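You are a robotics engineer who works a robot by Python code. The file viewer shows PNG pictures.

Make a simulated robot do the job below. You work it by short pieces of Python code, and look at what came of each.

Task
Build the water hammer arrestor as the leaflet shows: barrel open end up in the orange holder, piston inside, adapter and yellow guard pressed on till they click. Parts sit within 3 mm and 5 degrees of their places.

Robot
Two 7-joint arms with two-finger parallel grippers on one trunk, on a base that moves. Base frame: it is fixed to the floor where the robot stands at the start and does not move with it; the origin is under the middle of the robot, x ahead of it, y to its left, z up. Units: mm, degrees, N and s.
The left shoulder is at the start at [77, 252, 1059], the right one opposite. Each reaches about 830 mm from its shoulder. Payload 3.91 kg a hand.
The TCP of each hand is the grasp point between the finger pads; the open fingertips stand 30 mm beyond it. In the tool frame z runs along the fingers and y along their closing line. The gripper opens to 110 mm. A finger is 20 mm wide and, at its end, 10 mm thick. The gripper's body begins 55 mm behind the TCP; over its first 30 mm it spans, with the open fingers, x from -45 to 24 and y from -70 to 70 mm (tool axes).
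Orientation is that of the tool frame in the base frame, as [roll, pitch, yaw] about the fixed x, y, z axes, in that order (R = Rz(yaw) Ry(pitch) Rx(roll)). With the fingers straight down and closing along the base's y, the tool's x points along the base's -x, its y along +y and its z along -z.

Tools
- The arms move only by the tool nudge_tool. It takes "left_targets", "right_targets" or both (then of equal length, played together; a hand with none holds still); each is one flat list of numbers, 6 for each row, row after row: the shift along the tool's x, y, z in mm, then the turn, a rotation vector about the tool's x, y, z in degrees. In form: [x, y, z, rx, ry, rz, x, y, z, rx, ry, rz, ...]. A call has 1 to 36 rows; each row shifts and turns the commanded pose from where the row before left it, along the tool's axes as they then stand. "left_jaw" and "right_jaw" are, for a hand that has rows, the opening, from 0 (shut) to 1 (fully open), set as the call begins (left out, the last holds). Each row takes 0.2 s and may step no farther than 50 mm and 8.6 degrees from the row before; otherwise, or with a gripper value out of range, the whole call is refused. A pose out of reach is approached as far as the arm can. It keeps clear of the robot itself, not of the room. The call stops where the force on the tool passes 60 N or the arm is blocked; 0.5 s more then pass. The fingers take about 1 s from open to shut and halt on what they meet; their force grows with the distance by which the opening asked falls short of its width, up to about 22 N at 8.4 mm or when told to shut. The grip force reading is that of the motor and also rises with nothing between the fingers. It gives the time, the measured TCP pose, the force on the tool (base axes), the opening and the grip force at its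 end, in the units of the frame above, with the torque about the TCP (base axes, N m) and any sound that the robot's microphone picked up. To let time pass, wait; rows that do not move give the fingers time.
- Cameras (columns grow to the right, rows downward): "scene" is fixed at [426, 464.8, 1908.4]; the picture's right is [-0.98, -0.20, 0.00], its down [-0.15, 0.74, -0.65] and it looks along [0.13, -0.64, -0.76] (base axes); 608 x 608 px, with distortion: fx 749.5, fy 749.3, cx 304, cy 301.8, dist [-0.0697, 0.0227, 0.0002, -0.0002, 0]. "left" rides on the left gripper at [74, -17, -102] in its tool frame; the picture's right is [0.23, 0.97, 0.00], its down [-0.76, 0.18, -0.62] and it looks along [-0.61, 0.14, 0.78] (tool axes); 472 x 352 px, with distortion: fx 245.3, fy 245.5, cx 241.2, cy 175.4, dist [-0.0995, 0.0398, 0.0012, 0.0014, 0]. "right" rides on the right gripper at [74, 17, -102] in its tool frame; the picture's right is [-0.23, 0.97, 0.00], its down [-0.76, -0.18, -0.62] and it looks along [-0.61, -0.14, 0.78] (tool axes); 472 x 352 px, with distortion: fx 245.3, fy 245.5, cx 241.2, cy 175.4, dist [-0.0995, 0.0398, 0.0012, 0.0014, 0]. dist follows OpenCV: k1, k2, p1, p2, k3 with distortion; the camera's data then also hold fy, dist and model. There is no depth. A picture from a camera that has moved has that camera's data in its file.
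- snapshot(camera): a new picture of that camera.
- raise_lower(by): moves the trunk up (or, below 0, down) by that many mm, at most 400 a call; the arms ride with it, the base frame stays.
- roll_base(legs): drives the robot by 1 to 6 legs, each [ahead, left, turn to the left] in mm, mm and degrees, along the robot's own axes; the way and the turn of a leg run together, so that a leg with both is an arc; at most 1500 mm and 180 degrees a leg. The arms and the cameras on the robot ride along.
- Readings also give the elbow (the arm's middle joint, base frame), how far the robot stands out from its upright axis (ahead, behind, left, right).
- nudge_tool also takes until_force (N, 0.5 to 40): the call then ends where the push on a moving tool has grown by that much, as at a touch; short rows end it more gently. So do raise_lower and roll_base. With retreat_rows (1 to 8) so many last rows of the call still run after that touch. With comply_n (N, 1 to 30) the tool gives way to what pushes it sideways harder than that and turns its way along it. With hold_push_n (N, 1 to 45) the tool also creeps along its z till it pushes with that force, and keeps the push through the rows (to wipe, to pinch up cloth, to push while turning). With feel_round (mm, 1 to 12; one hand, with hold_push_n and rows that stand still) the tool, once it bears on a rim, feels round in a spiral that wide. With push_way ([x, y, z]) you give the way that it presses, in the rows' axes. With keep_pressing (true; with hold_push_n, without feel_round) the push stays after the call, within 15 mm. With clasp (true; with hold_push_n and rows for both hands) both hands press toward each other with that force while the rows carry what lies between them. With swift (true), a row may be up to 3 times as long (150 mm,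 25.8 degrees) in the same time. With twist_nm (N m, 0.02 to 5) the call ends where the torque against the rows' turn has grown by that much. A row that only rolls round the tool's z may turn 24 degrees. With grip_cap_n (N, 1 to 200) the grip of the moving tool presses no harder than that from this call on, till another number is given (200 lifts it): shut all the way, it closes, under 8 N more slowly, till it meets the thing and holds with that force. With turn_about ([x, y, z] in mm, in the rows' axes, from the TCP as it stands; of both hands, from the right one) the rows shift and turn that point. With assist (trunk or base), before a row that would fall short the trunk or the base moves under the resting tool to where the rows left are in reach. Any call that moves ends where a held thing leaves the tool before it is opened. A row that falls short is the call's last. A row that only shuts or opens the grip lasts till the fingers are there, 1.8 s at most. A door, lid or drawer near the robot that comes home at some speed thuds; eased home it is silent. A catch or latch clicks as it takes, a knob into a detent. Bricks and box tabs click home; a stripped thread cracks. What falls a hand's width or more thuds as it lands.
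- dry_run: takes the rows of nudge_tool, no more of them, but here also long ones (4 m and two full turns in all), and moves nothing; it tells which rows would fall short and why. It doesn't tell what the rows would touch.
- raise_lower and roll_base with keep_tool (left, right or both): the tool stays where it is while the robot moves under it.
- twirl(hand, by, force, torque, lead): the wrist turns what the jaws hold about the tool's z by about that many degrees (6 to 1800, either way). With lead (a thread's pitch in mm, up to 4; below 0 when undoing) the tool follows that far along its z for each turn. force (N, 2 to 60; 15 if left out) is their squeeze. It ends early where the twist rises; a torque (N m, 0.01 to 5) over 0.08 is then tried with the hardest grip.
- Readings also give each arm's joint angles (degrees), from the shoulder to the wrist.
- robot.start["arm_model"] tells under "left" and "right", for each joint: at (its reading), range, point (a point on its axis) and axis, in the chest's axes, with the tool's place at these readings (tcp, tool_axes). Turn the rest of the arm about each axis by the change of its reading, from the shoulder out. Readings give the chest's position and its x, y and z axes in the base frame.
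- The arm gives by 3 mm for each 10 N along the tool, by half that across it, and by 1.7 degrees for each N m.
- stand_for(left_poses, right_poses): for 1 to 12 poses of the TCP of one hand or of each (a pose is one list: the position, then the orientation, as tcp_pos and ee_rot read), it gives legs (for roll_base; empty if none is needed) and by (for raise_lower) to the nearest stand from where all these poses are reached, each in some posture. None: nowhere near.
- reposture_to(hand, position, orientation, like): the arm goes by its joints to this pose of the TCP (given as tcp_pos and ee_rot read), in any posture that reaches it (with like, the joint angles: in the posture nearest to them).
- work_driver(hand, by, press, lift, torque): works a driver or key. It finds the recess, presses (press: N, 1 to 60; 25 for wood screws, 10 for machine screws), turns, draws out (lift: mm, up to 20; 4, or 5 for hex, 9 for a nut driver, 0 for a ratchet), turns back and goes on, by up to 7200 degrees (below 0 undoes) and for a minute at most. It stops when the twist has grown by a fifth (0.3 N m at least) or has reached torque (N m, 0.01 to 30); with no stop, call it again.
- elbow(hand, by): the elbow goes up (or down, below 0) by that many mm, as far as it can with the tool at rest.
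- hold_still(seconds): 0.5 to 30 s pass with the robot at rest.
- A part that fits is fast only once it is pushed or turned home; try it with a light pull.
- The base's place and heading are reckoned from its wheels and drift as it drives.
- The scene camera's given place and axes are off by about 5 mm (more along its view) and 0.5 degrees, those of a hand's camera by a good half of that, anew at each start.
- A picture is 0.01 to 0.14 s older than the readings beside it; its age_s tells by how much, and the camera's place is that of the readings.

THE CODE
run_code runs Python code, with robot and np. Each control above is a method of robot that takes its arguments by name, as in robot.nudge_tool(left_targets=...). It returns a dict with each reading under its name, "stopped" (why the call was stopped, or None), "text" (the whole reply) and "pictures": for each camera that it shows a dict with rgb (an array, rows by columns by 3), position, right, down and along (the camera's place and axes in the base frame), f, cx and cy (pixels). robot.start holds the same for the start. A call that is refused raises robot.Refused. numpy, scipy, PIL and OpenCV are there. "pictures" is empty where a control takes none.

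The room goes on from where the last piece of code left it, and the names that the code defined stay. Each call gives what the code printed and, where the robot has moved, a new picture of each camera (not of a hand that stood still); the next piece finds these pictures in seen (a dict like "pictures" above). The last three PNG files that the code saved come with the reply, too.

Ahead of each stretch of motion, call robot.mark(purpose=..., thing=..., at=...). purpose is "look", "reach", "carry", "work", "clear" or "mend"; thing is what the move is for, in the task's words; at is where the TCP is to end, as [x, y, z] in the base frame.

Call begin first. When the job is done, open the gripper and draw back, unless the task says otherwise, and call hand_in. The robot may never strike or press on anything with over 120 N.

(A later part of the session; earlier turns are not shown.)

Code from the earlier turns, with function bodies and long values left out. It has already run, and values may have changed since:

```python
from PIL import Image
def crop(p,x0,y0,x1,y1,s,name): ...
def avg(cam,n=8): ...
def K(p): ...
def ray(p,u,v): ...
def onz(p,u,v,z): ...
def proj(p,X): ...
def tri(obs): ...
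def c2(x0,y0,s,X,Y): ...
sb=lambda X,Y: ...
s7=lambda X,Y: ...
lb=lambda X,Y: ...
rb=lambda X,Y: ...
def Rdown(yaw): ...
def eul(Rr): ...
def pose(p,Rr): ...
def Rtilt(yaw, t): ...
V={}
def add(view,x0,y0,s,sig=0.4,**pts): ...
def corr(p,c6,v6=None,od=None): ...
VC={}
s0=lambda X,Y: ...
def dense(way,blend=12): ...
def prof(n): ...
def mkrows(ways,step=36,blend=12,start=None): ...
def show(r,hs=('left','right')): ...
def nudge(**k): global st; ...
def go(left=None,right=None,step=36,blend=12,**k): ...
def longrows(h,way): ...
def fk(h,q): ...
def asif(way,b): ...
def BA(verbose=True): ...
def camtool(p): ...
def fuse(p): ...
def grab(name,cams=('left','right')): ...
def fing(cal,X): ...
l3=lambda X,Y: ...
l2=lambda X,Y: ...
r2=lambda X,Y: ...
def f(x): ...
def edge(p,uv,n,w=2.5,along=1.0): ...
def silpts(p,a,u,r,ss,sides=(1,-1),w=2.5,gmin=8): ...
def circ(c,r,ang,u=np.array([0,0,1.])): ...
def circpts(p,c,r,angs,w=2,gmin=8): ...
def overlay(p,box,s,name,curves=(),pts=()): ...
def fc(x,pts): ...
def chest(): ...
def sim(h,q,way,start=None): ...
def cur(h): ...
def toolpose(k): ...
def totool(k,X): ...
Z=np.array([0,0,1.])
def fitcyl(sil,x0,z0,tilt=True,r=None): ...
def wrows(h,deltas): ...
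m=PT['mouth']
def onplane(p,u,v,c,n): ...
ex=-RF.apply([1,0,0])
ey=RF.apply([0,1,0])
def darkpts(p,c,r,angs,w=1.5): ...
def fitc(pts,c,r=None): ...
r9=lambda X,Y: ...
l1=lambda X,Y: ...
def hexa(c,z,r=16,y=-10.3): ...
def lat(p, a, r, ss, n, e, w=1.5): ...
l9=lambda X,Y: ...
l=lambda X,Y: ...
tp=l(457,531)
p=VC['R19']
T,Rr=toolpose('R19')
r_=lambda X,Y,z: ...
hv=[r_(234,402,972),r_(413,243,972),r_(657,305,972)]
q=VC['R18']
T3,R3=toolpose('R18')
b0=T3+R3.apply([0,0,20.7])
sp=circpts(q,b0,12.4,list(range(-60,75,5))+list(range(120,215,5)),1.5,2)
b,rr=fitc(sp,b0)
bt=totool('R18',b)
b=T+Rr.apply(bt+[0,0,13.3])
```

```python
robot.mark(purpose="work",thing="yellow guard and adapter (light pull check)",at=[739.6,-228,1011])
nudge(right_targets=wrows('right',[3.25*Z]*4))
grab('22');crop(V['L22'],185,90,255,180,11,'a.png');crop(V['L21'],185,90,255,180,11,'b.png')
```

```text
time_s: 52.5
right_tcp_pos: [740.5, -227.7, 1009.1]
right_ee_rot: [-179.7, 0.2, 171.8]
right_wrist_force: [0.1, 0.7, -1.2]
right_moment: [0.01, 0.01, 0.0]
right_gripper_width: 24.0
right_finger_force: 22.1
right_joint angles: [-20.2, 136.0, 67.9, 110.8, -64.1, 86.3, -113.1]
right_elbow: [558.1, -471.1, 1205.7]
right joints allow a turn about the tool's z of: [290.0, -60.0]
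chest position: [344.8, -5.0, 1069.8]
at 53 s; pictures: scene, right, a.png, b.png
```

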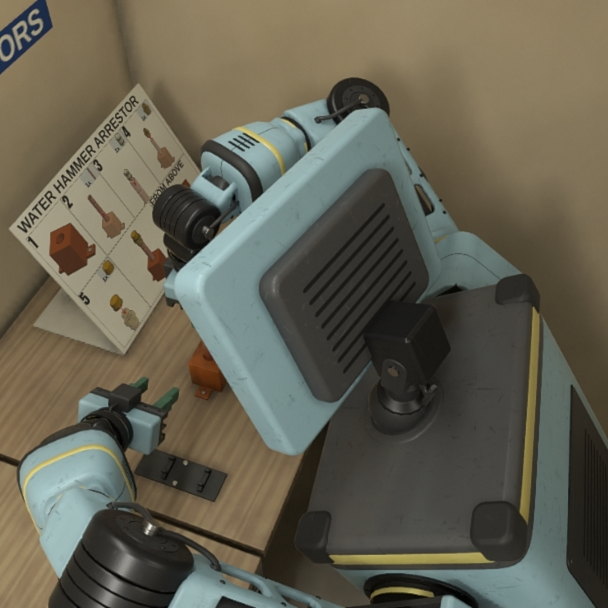

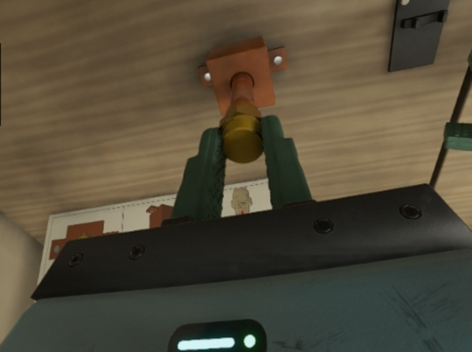

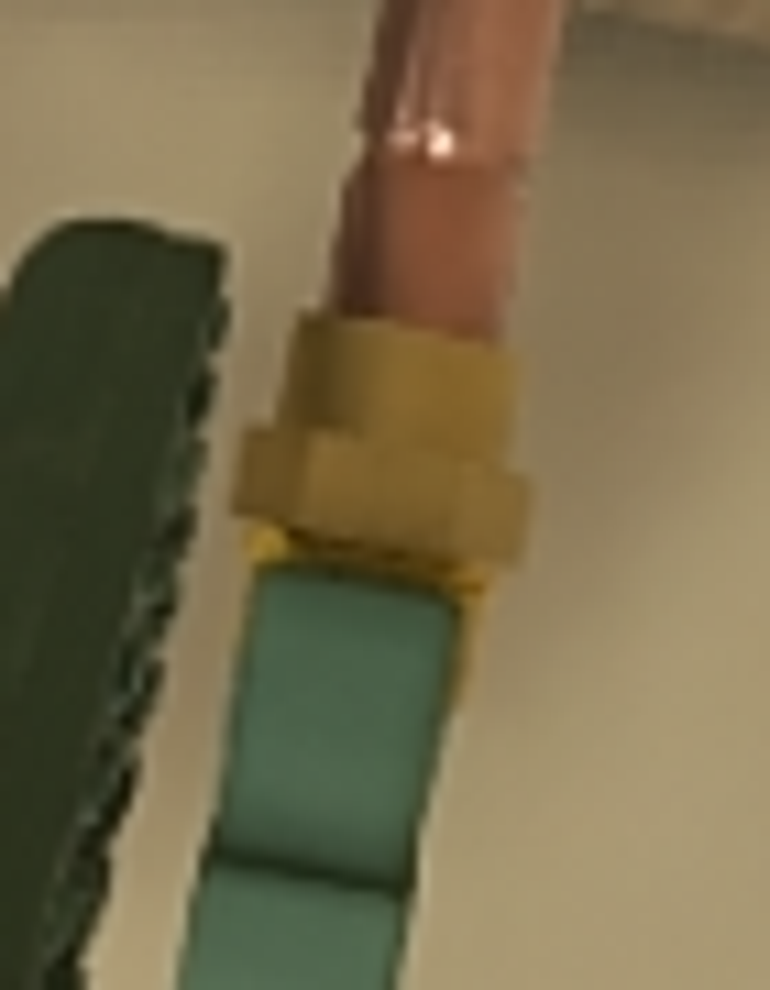

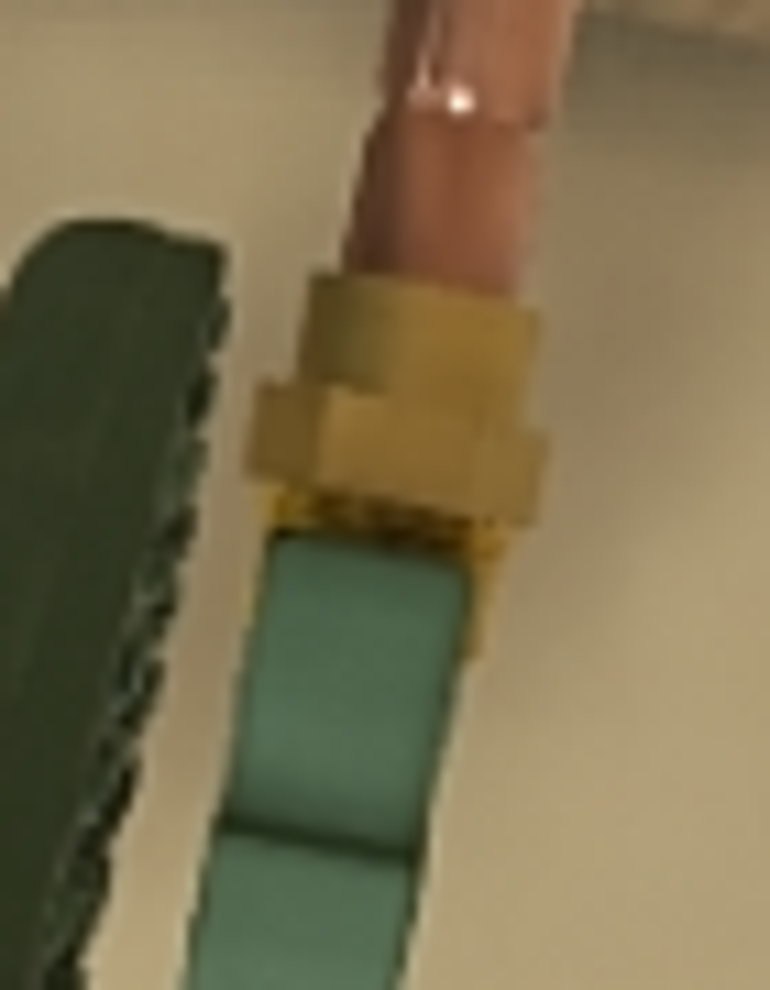

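```python
robot.mark(purpose="carry",thing="barrel with adapter and guard",at=[740,-228,1005.5])
nudge(right_targets=wrows('right',[-2.5*Z,-2*Z]))
pr,Rr=cur('right');endR=np.array([675,-320,1085.])
rows=mkrows(dict(right=[(pr+[0,0,50],Rr),(endR,Rdown(-12))]),step=34,blend=9);rows['right_targets']=[0.]*6+rows['right_targets']
d=robot.dry_run(**rows);print(d['text'])
if d['text'].startswith('every'):
    robot.mark(purpose="clear",thing="yellow guard",at=list(map(float,endR)))
    nudge(**rows,right_jaw=.5)
    grab('23')
    Image.fromarray(V['L23']['rgb']).crop((185,25,285,175)).rotate(180).resize((800,1200),Image.BICUBIC).save('a.png');crop(V['R23'],280,50,440,190,7,'b.png')
    p=VC['L23'];a=np.array([m[0],m[1],879.])
    sil=silpts(p,a,Z,9.3,list(range(10,46,2))+list(range(57,67,2)))+silpts(VC['R23'],a,Z,9.3,list(range(6,46,2)));fitcyl(sil,[a[0],a[1],0,0,9.3],879)
    for k in('L8','L17','L23'):
        gI=V[k]['rgb'].astype(float)[...,2][92:108,222:232];print(k,'crimp glint',np.unravel_index(gI.argmax(),gI.shape))
```

```text
time_s: 53.2
right_tcp_pos: [740.1, -227.8, 1004.8]
right_ee_rot: [-179.7, 0.2, 171.8]
right_wrist_force: [0.0, -0.1, -0.8]
right_moment: [0.0, 0.02, -0.02]
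right_gripper_width: 24.0
right_finger_force: 22.0
right_joint angles: [-20.5, 136.0, 67.6, 111.1, -64.5, 85.8, -113.0]
right_elbow: [557.0, -474.7, 1205.0]
right joints allow a turn about the tool's z of: [290.0, -60.0]
chest position: [344.9, -5.0, 1069.9]
every row is in reach
time_s: 55.6
right_tcp_pos: [674.9, -322.2, 1085.8]
right_ee_rot: [179.5, 0.0, 168.3]
right_wrist_force: [-0.4, -0.3, -1.0]
right_moment: [0.03, -0.02, 0.01]
right_gripper_width: 55.3
right_finger_force: 0.0
right_joint angles: [-7.3, 118.8, 69.7, 115.4, -58.4, 101.7, -116.9]
right_elbow: [467.2, -536.4, 1191.9]
right joints allow a turn about the tool's z of: [310.0, -60.0]
chest position: [344.8, -5.1, 1069.8]
cyl xy [ 739.95 -228.68] tilt [0.25 0.32] r 9.27 rms 0.41 85
L8 crimp glint (np.int64(8), np.int64(4))
L17 crimp glint (np.int64(7), np.int64(4))
L23 crimp glint (np.int64(7), np.int64(3))
at 56 s; pictures: scene, right, a.png, b.png
```

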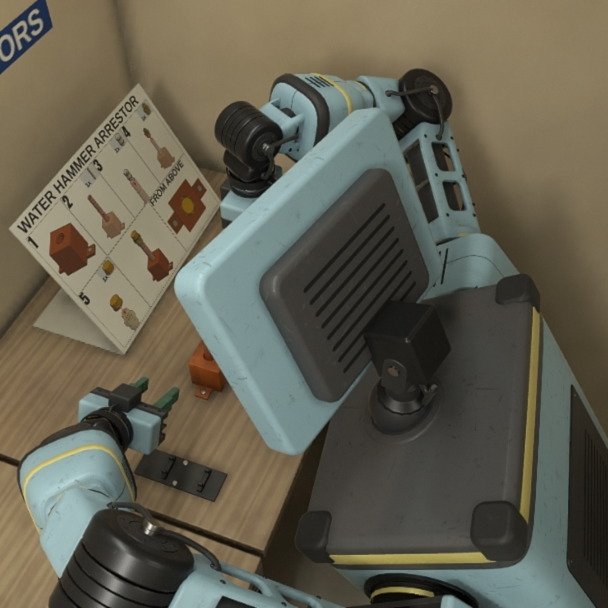

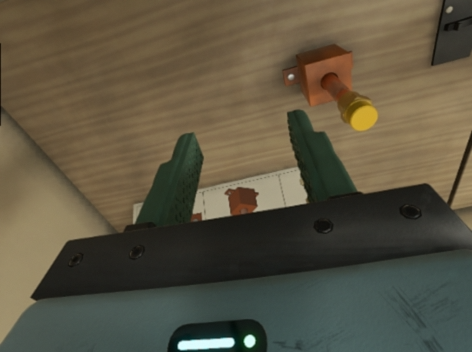

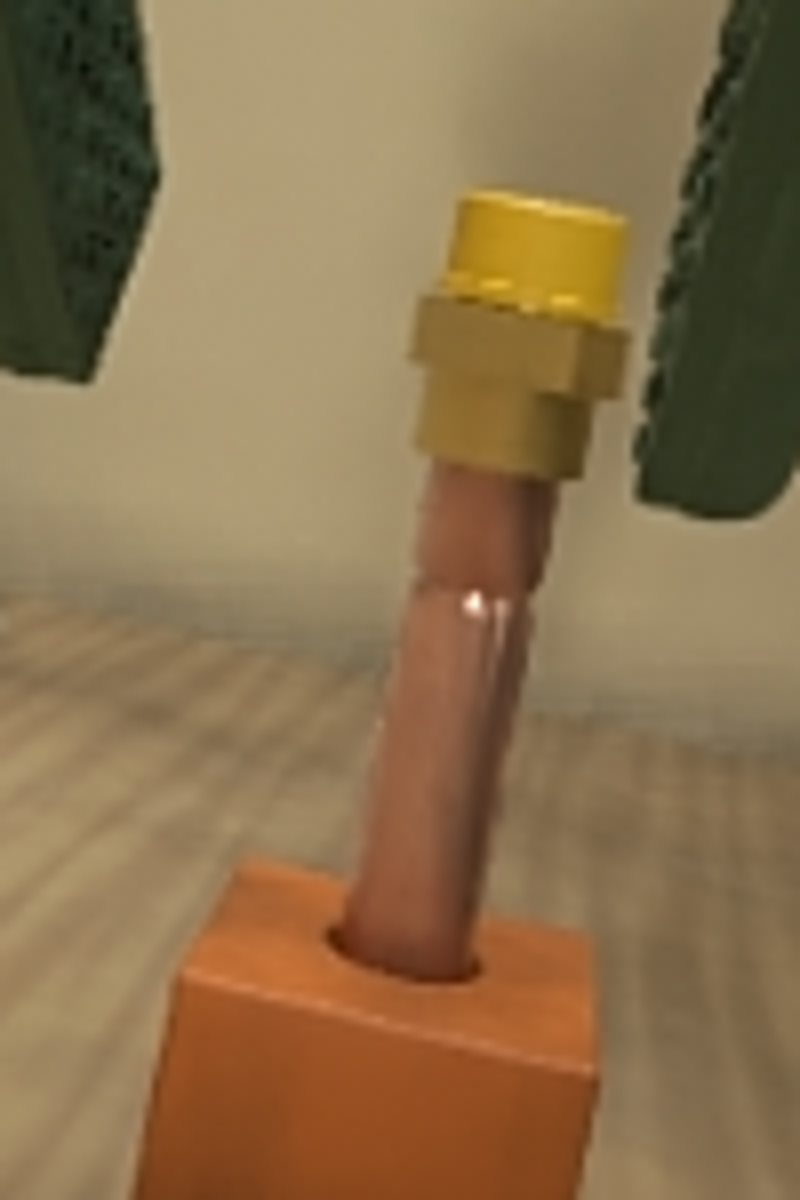

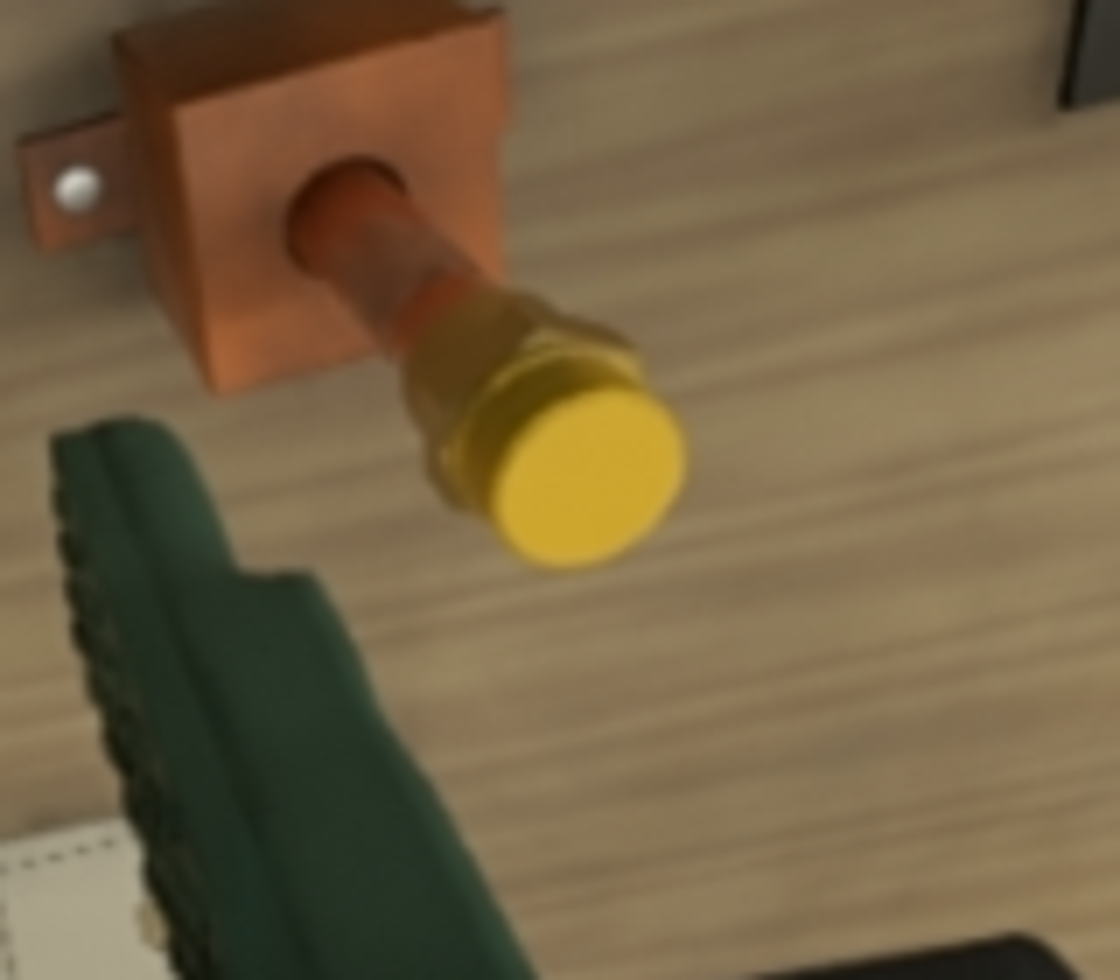

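Request:
hand_in()

```text
Handed in.
```

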